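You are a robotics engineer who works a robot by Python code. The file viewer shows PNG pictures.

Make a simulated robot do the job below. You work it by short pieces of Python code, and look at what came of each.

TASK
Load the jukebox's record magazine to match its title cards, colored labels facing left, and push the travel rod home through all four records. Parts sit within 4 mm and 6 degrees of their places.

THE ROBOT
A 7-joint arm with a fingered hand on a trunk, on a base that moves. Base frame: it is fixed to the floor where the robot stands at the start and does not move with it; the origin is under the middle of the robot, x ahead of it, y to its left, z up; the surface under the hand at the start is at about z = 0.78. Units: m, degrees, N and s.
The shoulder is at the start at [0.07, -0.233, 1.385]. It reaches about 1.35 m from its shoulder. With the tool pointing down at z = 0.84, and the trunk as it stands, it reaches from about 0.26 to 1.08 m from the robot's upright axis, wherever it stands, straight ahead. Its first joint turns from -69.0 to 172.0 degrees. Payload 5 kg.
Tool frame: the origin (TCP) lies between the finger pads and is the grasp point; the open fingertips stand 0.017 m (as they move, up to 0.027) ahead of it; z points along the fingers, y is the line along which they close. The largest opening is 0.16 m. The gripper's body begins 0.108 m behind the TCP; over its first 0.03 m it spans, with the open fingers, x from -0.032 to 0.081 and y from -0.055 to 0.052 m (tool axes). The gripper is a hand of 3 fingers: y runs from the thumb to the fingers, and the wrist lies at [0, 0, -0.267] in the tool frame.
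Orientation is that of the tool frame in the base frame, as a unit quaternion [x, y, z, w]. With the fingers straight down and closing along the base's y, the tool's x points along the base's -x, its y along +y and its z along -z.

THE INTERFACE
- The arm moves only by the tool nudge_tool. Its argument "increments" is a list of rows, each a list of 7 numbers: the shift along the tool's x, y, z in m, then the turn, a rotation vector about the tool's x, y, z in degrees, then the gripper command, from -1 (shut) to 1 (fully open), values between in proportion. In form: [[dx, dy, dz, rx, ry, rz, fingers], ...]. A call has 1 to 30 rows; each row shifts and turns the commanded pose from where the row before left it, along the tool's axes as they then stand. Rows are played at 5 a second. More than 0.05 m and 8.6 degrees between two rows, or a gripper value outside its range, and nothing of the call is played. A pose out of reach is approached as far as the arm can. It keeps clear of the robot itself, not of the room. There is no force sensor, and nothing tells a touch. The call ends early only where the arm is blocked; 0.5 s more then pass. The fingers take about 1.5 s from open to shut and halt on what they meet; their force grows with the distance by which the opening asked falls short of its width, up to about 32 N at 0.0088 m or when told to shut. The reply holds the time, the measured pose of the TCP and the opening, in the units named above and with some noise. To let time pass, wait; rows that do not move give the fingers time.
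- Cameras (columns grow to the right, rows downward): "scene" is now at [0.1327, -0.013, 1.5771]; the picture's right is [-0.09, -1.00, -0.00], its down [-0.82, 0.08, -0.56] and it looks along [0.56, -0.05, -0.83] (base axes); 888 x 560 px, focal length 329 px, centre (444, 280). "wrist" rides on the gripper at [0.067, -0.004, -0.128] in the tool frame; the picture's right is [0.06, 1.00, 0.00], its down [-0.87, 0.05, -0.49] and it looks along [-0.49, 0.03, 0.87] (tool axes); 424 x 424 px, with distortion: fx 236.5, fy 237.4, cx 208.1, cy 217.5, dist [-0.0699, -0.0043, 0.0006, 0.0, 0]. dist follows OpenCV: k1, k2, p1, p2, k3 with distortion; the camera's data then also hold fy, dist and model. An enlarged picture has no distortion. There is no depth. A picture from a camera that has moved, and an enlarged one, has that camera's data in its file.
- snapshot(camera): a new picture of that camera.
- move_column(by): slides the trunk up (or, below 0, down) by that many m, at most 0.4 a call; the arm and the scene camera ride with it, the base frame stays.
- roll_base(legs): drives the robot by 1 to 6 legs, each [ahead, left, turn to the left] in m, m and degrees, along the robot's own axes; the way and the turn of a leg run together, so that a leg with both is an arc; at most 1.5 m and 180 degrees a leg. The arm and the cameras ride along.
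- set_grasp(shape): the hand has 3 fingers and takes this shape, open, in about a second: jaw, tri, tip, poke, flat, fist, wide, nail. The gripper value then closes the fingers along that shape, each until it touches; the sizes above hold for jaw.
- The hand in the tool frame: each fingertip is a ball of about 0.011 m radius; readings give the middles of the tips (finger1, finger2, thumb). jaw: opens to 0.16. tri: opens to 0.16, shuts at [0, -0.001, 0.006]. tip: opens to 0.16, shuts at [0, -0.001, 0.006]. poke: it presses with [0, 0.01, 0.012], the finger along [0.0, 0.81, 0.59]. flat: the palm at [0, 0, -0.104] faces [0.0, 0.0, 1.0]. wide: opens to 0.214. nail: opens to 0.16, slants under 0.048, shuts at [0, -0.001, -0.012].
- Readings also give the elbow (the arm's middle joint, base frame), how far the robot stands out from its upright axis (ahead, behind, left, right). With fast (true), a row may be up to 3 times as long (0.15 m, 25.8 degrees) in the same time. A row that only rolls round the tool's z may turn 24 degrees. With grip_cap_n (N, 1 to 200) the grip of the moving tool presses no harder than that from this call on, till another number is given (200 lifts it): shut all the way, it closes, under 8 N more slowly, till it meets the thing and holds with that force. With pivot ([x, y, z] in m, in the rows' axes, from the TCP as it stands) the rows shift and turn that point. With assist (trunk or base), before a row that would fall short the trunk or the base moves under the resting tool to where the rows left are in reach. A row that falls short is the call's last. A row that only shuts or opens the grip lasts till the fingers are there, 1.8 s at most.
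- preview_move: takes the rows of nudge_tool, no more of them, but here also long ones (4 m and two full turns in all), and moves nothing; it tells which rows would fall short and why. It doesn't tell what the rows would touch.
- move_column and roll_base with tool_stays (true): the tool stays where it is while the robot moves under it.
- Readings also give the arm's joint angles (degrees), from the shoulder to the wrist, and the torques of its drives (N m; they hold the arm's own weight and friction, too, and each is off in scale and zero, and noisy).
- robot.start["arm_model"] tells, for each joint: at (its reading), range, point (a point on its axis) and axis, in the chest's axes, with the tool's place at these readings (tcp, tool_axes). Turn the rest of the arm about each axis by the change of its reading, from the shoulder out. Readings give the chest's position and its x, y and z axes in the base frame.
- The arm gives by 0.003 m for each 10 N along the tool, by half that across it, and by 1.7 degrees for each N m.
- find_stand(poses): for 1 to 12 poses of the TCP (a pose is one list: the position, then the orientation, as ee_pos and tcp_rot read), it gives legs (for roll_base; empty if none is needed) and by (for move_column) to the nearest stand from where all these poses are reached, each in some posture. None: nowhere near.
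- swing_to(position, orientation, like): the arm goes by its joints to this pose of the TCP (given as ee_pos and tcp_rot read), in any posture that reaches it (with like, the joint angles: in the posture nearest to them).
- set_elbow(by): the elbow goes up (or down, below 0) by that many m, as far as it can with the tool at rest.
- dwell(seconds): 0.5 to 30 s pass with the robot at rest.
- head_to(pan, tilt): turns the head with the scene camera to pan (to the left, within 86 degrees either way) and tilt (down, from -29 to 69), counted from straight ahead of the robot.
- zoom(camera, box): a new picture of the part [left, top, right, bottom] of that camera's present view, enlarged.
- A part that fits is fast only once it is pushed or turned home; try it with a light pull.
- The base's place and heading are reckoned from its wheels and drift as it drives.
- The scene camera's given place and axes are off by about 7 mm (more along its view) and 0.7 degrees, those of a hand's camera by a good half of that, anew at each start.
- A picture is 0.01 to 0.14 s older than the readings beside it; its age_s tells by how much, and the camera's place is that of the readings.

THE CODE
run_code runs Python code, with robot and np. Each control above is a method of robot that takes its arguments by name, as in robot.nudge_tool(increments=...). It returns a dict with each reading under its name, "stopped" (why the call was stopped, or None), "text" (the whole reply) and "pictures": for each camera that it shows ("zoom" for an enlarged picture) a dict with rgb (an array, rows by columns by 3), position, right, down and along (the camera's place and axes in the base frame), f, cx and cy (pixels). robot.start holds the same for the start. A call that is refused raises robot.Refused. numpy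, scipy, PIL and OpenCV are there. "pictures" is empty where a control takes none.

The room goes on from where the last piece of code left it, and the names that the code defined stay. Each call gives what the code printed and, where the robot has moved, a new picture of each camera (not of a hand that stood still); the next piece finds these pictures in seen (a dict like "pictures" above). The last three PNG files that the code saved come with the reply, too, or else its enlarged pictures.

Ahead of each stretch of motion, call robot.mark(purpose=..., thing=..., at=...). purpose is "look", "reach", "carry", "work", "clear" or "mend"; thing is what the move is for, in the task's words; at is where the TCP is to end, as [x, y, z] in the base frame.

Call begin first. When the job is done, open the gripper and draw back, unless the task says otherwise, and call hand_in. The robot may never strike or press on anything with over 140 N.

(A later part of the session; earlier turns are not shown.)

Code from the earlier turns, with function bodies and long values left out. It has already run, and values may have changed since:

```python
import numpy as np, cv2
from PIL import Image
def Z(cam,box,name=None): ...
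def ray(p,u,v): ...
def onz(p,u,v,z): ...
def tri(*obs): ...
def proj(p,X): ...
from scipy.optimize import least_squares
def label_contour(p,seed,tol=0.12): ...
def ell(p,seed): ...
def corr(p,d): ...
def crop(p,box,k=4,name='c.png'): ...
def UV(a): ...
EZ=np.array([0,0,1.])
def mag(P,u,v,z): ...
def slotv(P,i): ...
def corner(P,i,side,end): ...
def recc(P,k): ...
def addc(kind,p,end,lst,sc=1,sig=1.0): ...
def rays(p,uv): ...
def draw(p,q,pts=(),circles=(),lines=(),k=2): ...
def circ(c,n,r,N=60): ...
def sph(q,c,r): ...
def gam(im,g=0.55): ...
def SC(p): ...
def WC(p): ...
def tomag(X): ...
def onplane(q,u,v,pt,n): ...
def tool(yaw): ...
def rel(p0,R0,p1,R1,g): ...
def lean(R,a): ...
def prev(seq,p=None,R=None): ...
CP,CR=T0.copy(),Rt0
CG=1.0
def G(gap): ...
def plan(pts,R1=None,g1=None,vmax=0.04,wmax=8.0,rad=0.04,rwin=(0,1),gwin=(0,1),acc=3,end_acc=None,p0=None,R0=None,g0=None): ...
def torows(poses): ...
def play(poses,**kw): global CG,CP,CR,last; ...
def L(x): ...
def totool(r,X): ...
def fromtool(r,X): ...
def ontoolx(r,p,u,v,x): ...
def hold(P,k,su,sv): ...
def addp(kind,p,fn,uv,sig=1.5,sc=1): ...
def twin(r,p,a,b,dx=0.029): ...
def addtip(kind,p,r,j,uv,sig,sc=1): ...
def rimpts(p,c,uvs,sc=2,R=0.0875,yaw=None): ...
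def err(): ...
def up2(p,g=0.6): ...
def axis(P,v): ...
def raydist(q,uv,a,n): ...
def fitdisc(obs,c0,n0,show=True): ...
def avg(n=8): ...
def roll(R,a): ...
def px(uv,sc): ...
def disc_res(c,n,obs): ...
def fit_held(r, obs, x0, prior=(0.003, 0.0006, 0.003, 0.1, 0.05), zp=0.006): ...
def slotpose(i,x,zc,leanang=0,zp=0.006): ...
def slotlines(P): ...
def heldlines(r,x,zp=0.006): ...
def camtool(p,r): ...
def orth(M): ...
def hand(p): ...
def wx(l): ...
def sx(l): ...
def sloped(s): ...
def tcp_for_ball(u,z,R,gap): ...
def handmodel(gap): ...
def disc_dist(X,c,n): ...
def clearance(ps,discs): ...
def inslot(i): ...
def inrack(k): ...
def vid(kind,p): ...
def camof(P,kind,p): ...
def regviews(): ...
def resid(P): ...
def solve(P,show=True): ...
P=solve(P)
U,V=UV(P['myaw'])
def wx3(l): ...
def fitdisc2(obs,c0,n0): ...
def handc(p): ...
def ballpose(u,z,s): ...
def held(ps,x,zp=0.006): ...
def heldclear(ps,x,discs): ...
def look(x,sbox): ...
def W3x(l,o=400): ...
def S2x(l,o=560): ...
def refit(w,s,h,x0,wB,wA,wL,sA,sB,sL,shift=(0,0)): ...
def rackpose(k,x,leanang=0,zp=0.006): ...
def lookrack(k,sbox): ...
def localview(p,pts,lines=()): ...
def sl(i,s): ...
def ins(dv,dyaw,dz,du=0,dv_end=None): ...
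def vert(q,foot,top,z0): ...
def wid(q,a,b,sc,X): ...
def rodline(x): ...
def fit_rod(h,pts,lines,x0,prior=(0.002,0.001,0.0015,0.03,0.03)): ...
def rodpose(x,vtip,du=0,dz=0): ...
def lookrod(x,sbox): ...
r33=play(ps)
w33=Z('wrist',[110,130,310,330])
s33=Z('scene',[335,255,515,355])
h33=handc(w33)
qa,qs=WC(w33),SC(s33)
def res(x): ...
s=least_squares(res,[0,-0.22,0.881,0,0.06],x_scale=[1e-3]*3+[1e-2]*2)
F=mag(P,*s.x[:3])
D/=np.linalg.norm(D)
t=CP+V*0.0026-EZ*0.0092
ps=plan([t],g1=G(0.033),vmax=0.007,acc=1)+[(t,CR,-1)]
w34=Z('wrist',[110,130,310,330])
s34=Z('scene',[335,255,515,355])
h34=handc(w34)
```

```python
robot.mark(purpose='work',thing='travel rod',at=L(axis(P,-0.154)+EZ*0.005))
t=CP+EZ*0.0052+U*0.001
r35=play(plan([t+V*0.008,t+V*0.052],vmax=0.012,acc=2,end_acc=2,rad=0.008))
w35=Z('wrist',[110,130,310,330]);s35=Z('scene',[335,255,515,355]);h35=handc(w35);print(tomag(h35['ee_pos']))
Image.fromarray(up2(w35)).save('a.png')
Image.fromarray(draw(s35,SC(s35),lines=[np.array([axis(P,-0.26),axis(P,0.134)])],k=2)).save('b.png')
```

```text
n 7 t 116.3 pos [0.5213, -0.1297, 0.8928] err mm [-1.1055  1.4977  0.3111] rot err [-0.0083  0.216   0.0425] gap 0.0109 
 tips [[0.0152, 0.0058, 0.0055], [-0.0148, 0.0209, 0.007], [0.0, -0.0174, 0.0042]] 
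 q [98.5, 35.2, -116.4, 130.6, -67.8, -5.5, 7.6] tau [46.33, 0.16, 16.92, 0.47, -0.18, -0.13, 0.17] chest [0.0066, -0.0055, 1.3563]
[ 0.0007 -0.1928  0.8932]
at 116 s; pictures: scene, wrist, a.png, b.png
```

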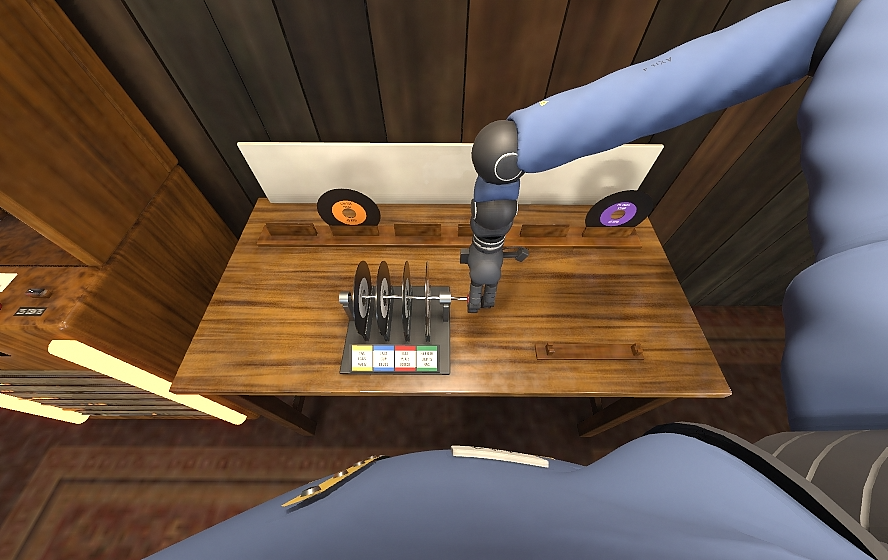

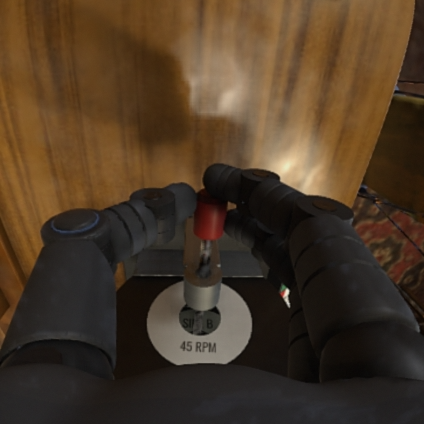

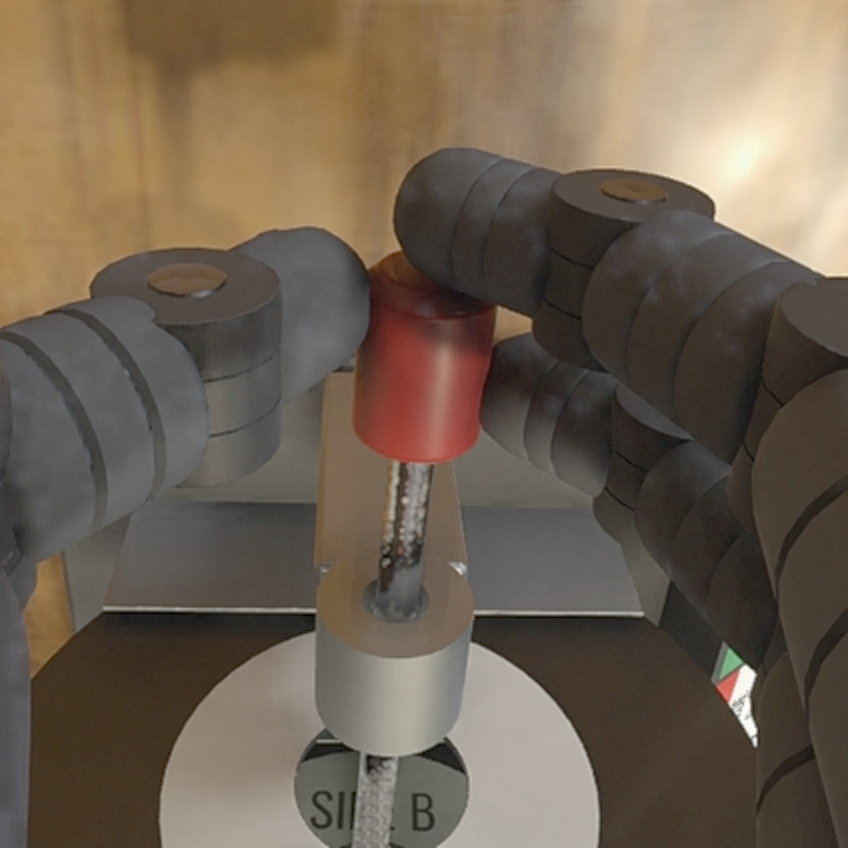

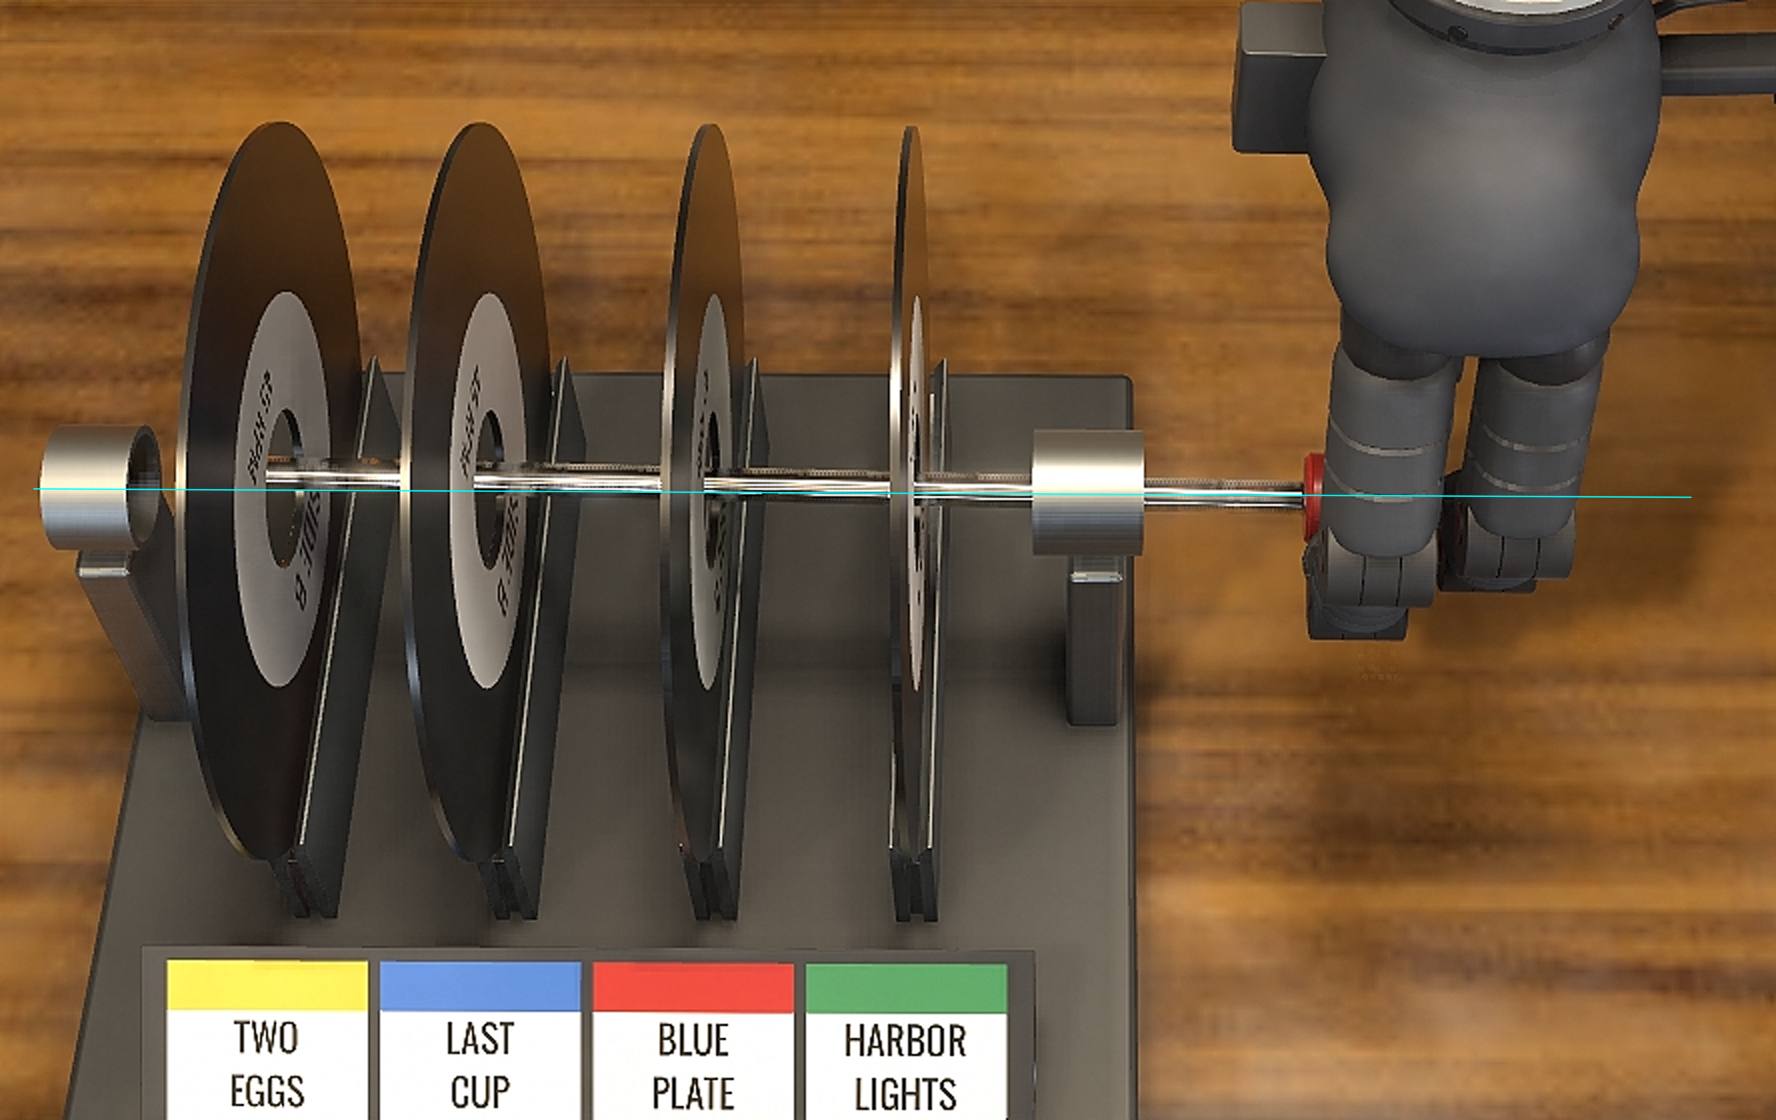

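```python
localview(w35,[(corner(P,4,-1,1),px((104,609),2)),(corner(P,4,-1,-1),px((642,614),2)),(axis(P,P['vRo']),px((396,599),2))])
h35=handc(w35);qa,qs=WC(w35),SC(s35)
def res(x):
    F=mag(P,x[0],-0.117,x[1]);D=V+U*x[2]+EZ*x[3];r=[(x[0]-P['au'])/0.0005,(x[1]-P['az'])/0.0005]
    for q,uv in [(qa,px((411,468),2)),(qa,px((400,590),2)),(qa,px((378,765),2)),(qa,px((372,840),2)),(qs,px((330,472.5+1.5),2)),(qs,px((800,484+1.5),2)),(qs,px((1280,495+1.5),2))]:
        a,b=proj(q,np.array([F,F+D*0.1]));t=(b-a)/np.linalg.norm(b-a);e=uv-a;r.append((t[0]*e[1]-t[1]*e[0])/0.7)
    return r
s=least_squares(res,[0,0.887,0,0],x_scale=[1e-3]*2+[1e-2]*2);print(s.x,s.fun,np.sqrt(np.diag(np.linalg.pinv(s.jac.T@s.jac))))
print('knob face v',tomag(onplane(qs,*px((1304,495),2),axis(P,0),U)),'hand',tomag(h35['ee_pos']))
```

```text
view delta [-0.0746  0.0786 -0.5919 -0.0174  0.0289  0.009 ] rms 0.37681338874799997
[ 0.0003  0.8877  0.0239 -0.0023] [ 0.0184  0.8585  0.3261 -1.2562  0.8921 -0.6219  0.1202  0.1355  0.683 ] [0.0001 0.0003 0.0029 0.0058]
knob face v [ 0.0003 -0.1681  0.8872] hand [ 0.0007 -0.193   0.8938]
at 116 s; pictures: none, as the robot has not moved
```

```python
p=CP.copy()
ps=[(p+U*du+V*dv,CR,CG) for du,dv in [(0.0012,0.003),(0.0018,0.008),(0.0018,0.015),(0.0016,0.022),(0.0015,0.029),(0.0015,0.034),(0.0015,0.0375),(0.0015,0.039)]]
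r36=play(ps)
w36=Z('wrist',[130,150,290,310]);s36=Z('scene',[325,255,495,355]);h36=handc(w36);print(tomag(h36['ee_pos']))
Image.fromarray(up2(w36)).save('a.png')
Image.fromarray(draw(s36,SC(s36),lines=[np.array([axis(P,-0.2),axis(P,0.134)])],k=2)).save('b.png')
```

```text
n 8 t 118.2 pos [0.5268, -0.0917, 0.8918] err mm [-0.7902  0.8148 -0.6889] rot err [-0.0281 -0.1058 -0.1228] gap 0.0108 
 tips [[0.015, 0.0073, 0.0051], [-0.0148, 0.0209, 0.007], [0.0, -0.0174, 0.0042]] 
 q [97.6, 31.0, -114.8, 129.0, -68.1, -5.4, 10.7] tau [46.06, 0.37, 17.43, 1.34, 0.04, -0.07, 0.24] chest [0.0066, -0.0053, 1.3563]
[ 0.0032 -0.1545  0.8934]
at 118 s; pictures: scene, wrist, a.png, b.png
```

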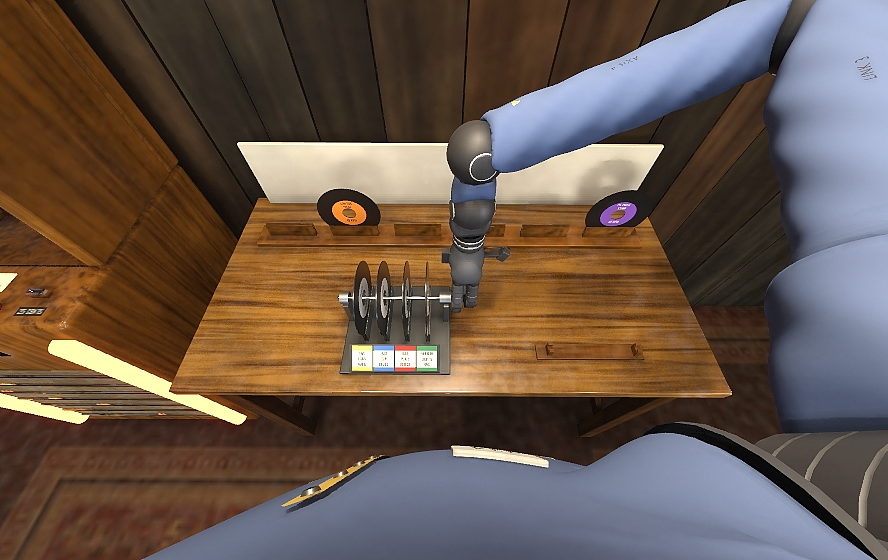

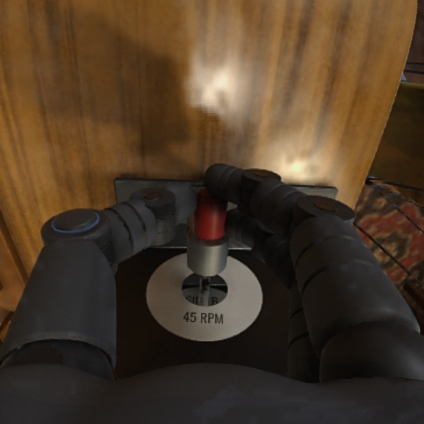

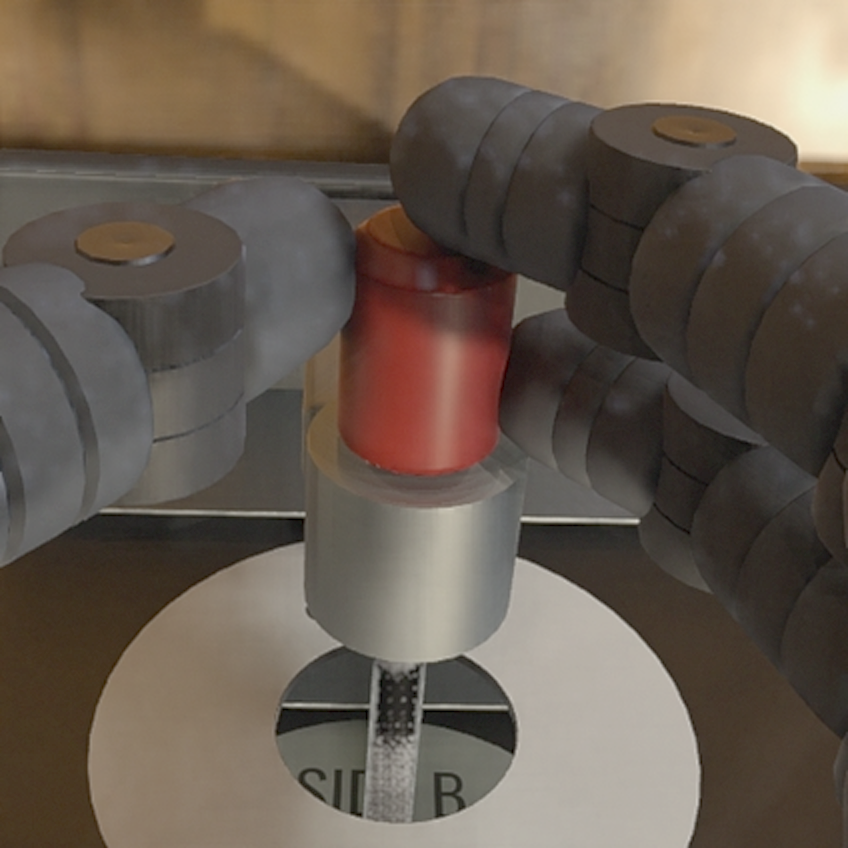

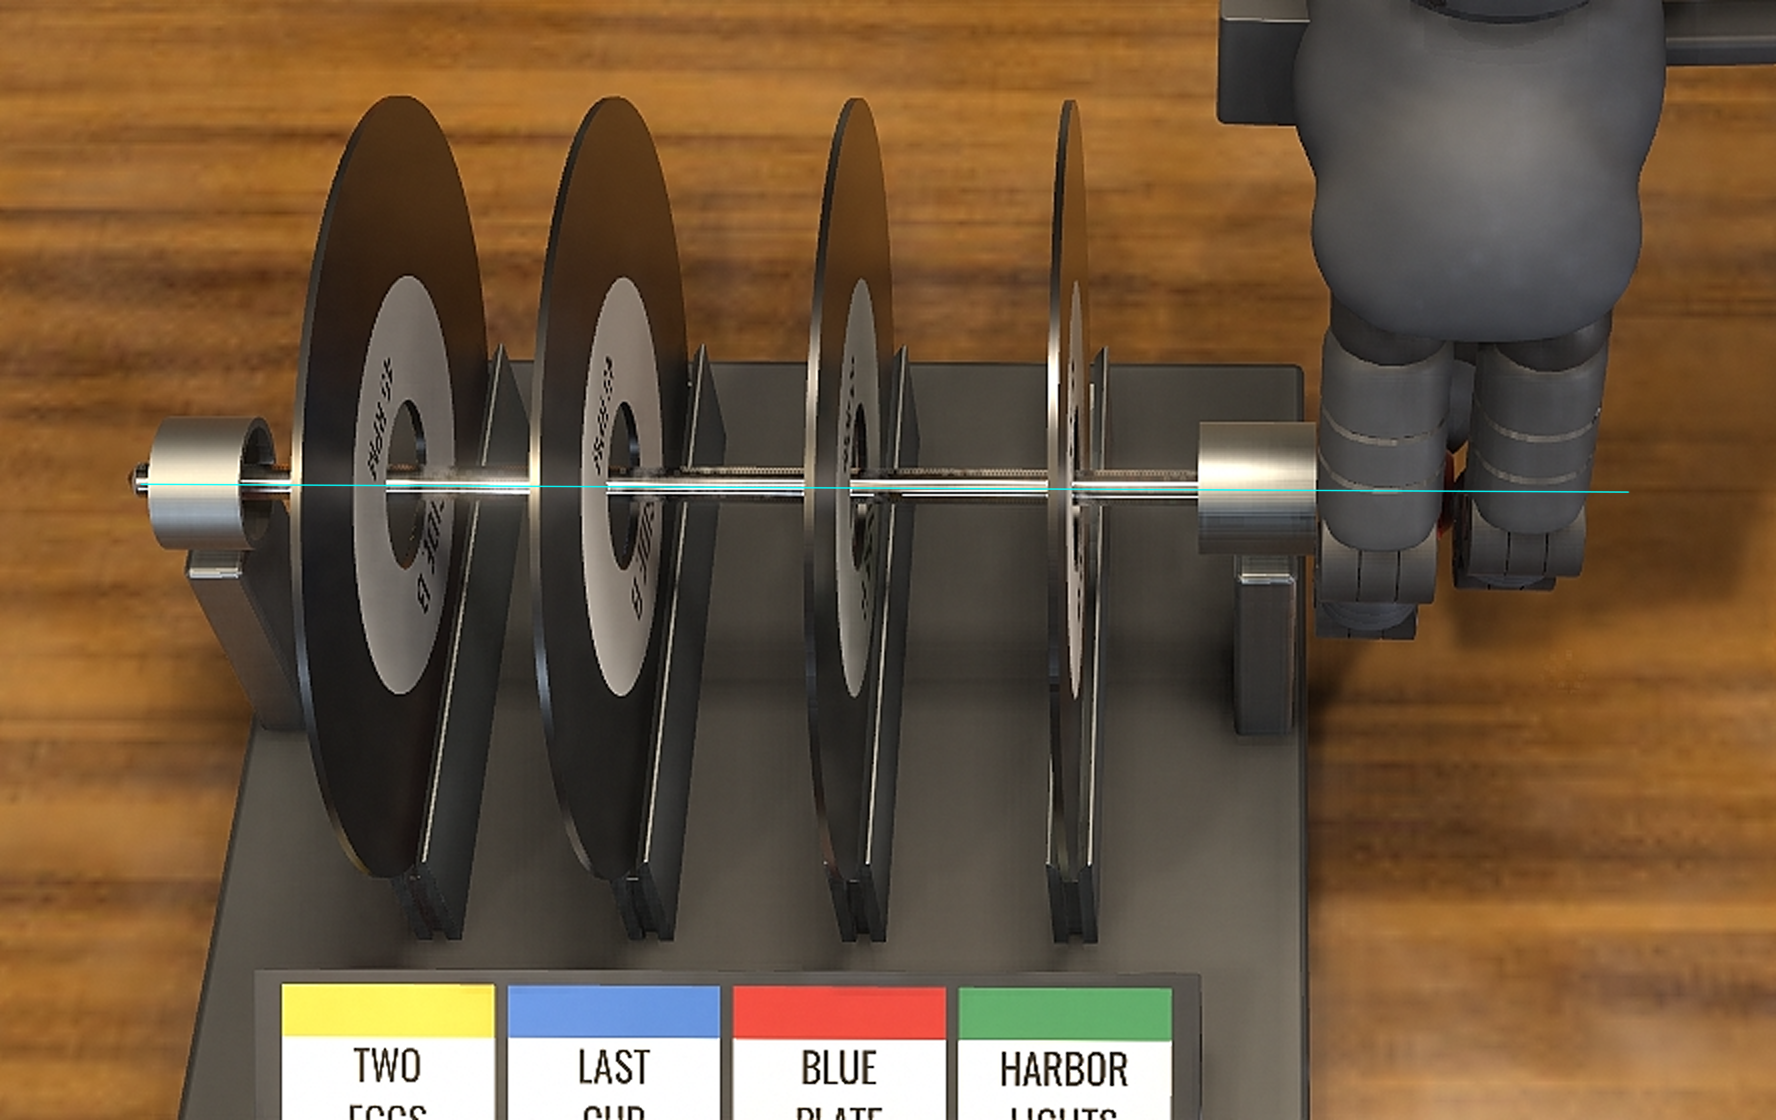

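```python
print('tip end v',tomag(onplane(SC(s36),*px((130,480),2),axis(P,0),U)))
t=CP+EZ*0.14-V*0.09
robot.mark(purpose='clear',thing='travel rod',at=L(t))
ps=[(CP,CR,G(0.045))]+plan([CP+EZ*0.045-V*0.008,t],g0=G(0.045),g1=1.0,gwin=(0.2,1),vmax=0.035,acc=2.5,end_acc=3,rad=0.03)
print(robot.preview_move(increments=torows(ps))['text'].split('\n')[0],clearance(ps,[inslot(4)]).min(0))
r37=play(ps)
s37=Z('scene',[325,255,485,385],'b.png');s37b=Z('scene',[420,275,494,321],'c.png');w37=Z('wrist',[120,160,300,340])
Image.fromarray(up2(w37)).save('a.png')
```

```text
tip end v [0.0003 0.1359 0.8889]
every row is in reach [0.0512 0.8747]
n 9 t 121.3 pos [0.5185, -0.1813, 1.0322] err mm [-0.5714  0.8107 -0.2889] rot err [ 0.2106 -0.1985 -0.1299] gap 0.1369 
 tips [[0.0154, 0.0847, 0.0073], [-0.0146, 0.0847, 0.0072], [-0.0002, -0.0852, 0.0048]] 
 q [112.3, 43.4, -112.4, 136.8, -72.4, 8.7, 7.0] tau [40.78, -5.99, 17.52, -2.0, -0.09, 0.4, 0.22] chest [0.0053, -0.005, 1.3568]
at 121 s; pictures: scene, wrist, b.png, c.png, a.png
```

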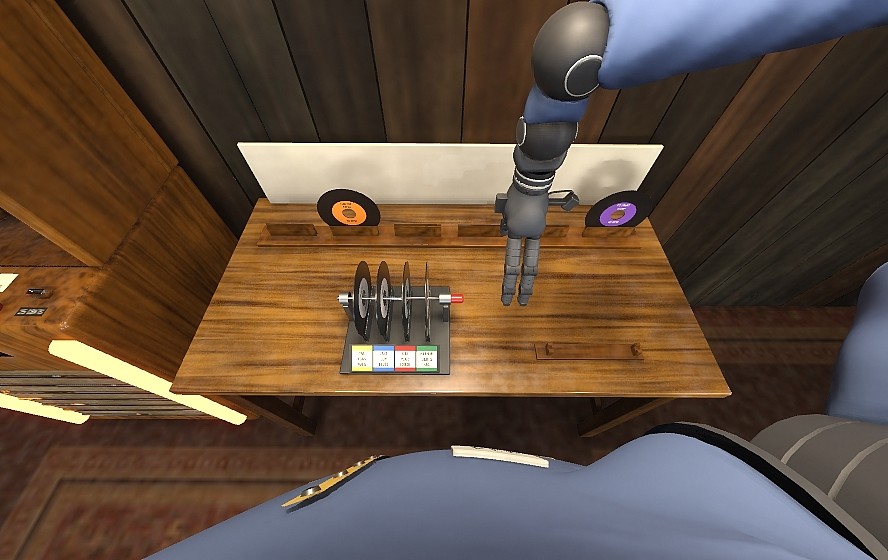

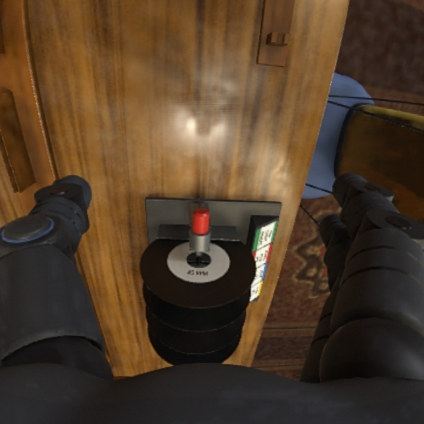

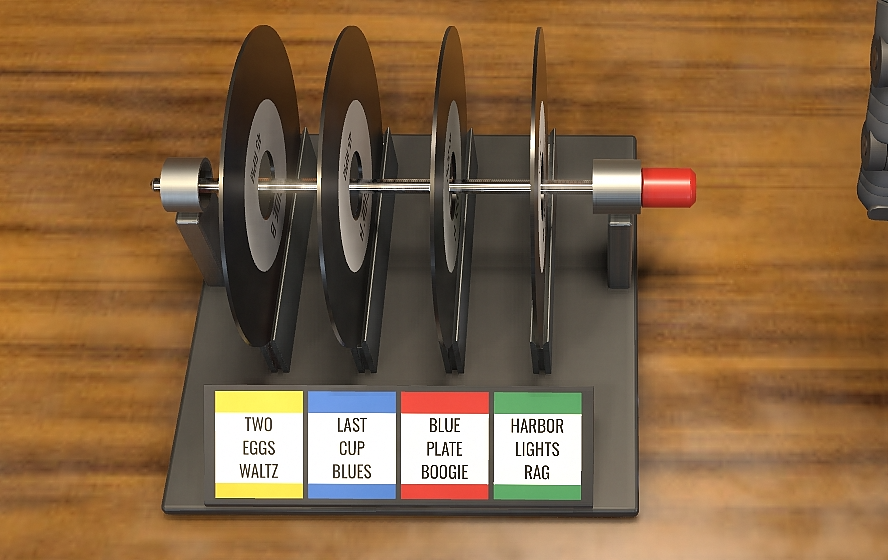

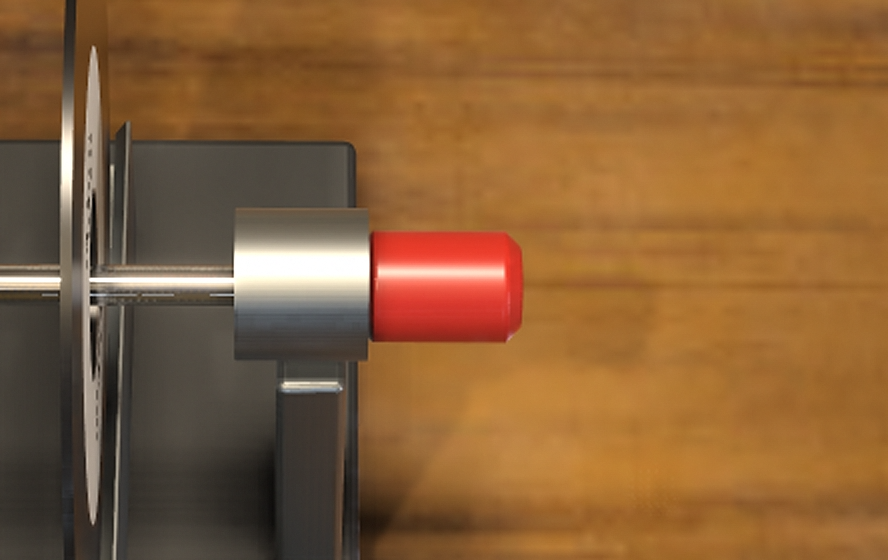

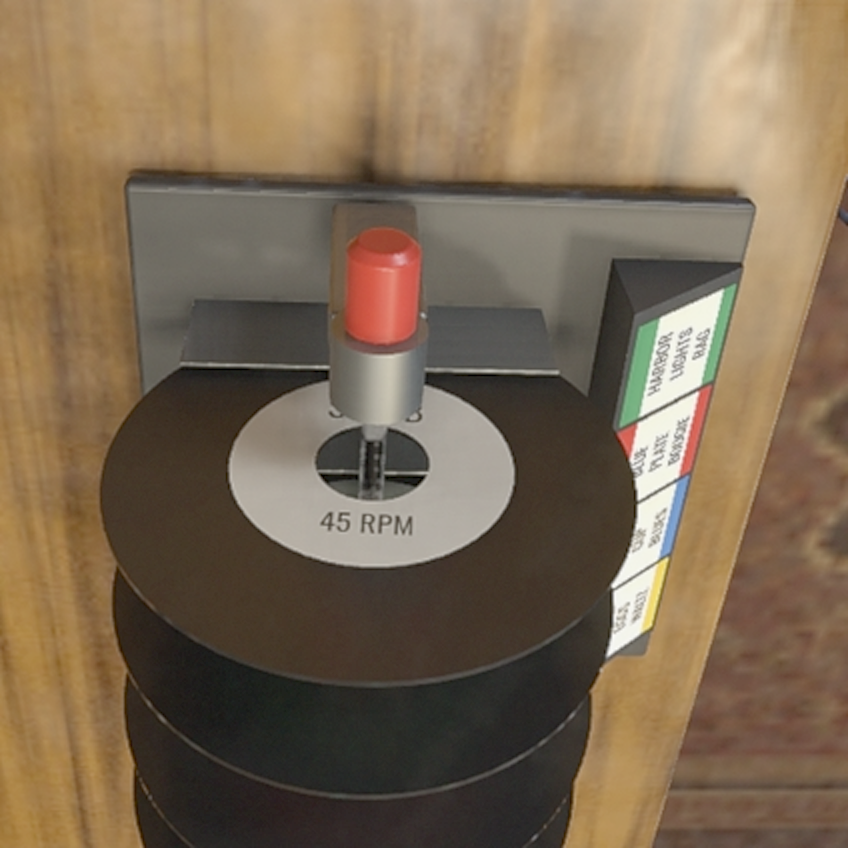

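```python
sf=Z('scene',[335,255,475,345]);q=SC(sf)
ln=[circ(mag(P,P['au'],slotv(P,i)+d,P['az']),V,r,200) for i in (1,2,3,4) for r,d in ((0.0875,0.001),(P['rl'],-0.001))]
Image.fromarray(draw(sf,q,lines=ln,k=2)).save('a.png')
qk=SC(s37b);print('knob gap mm',(tomag(onplane(qk,368,287,axis(P,0),U))[1]-tomag(onplane(qk,372,287,axis(P,0),U))[1])*1e3)
```

```text
knob gap mm 0.783094707507731
at 121 s; pictures: a.png
```

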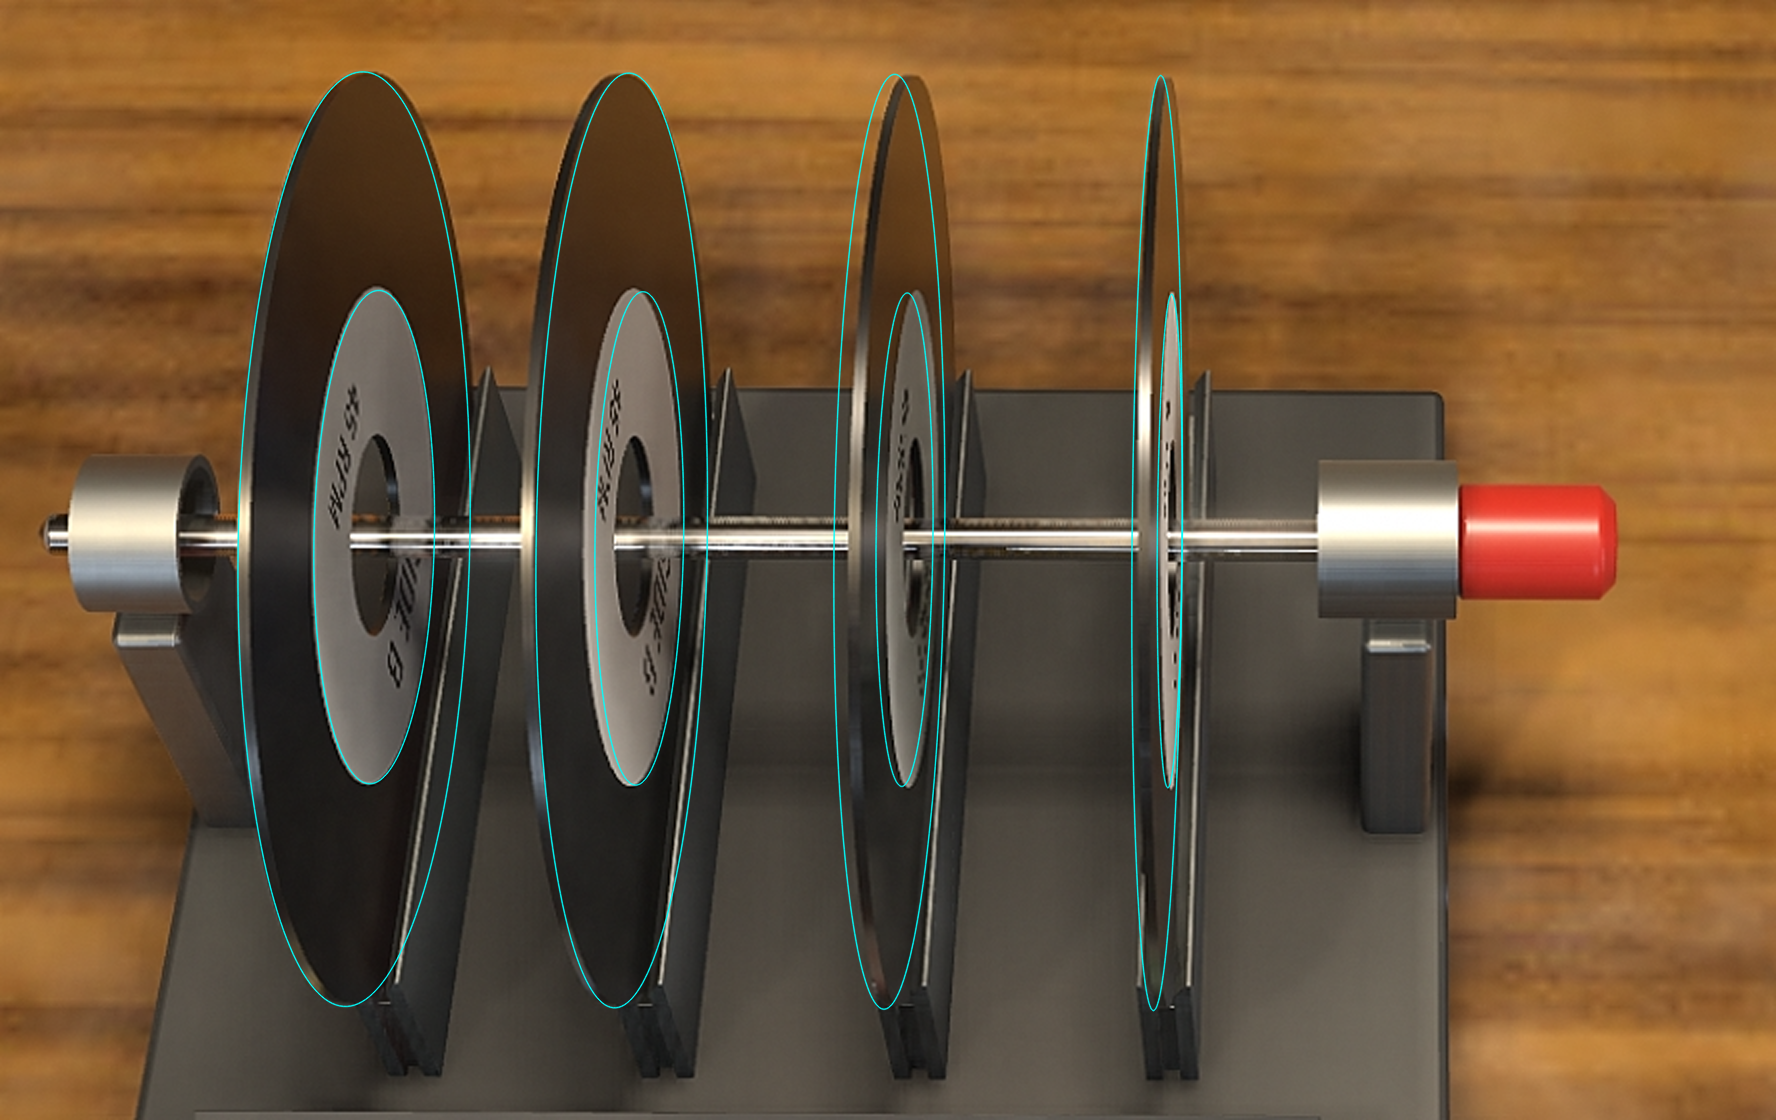

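Request:
hand_in()

```text
Handed in.
```

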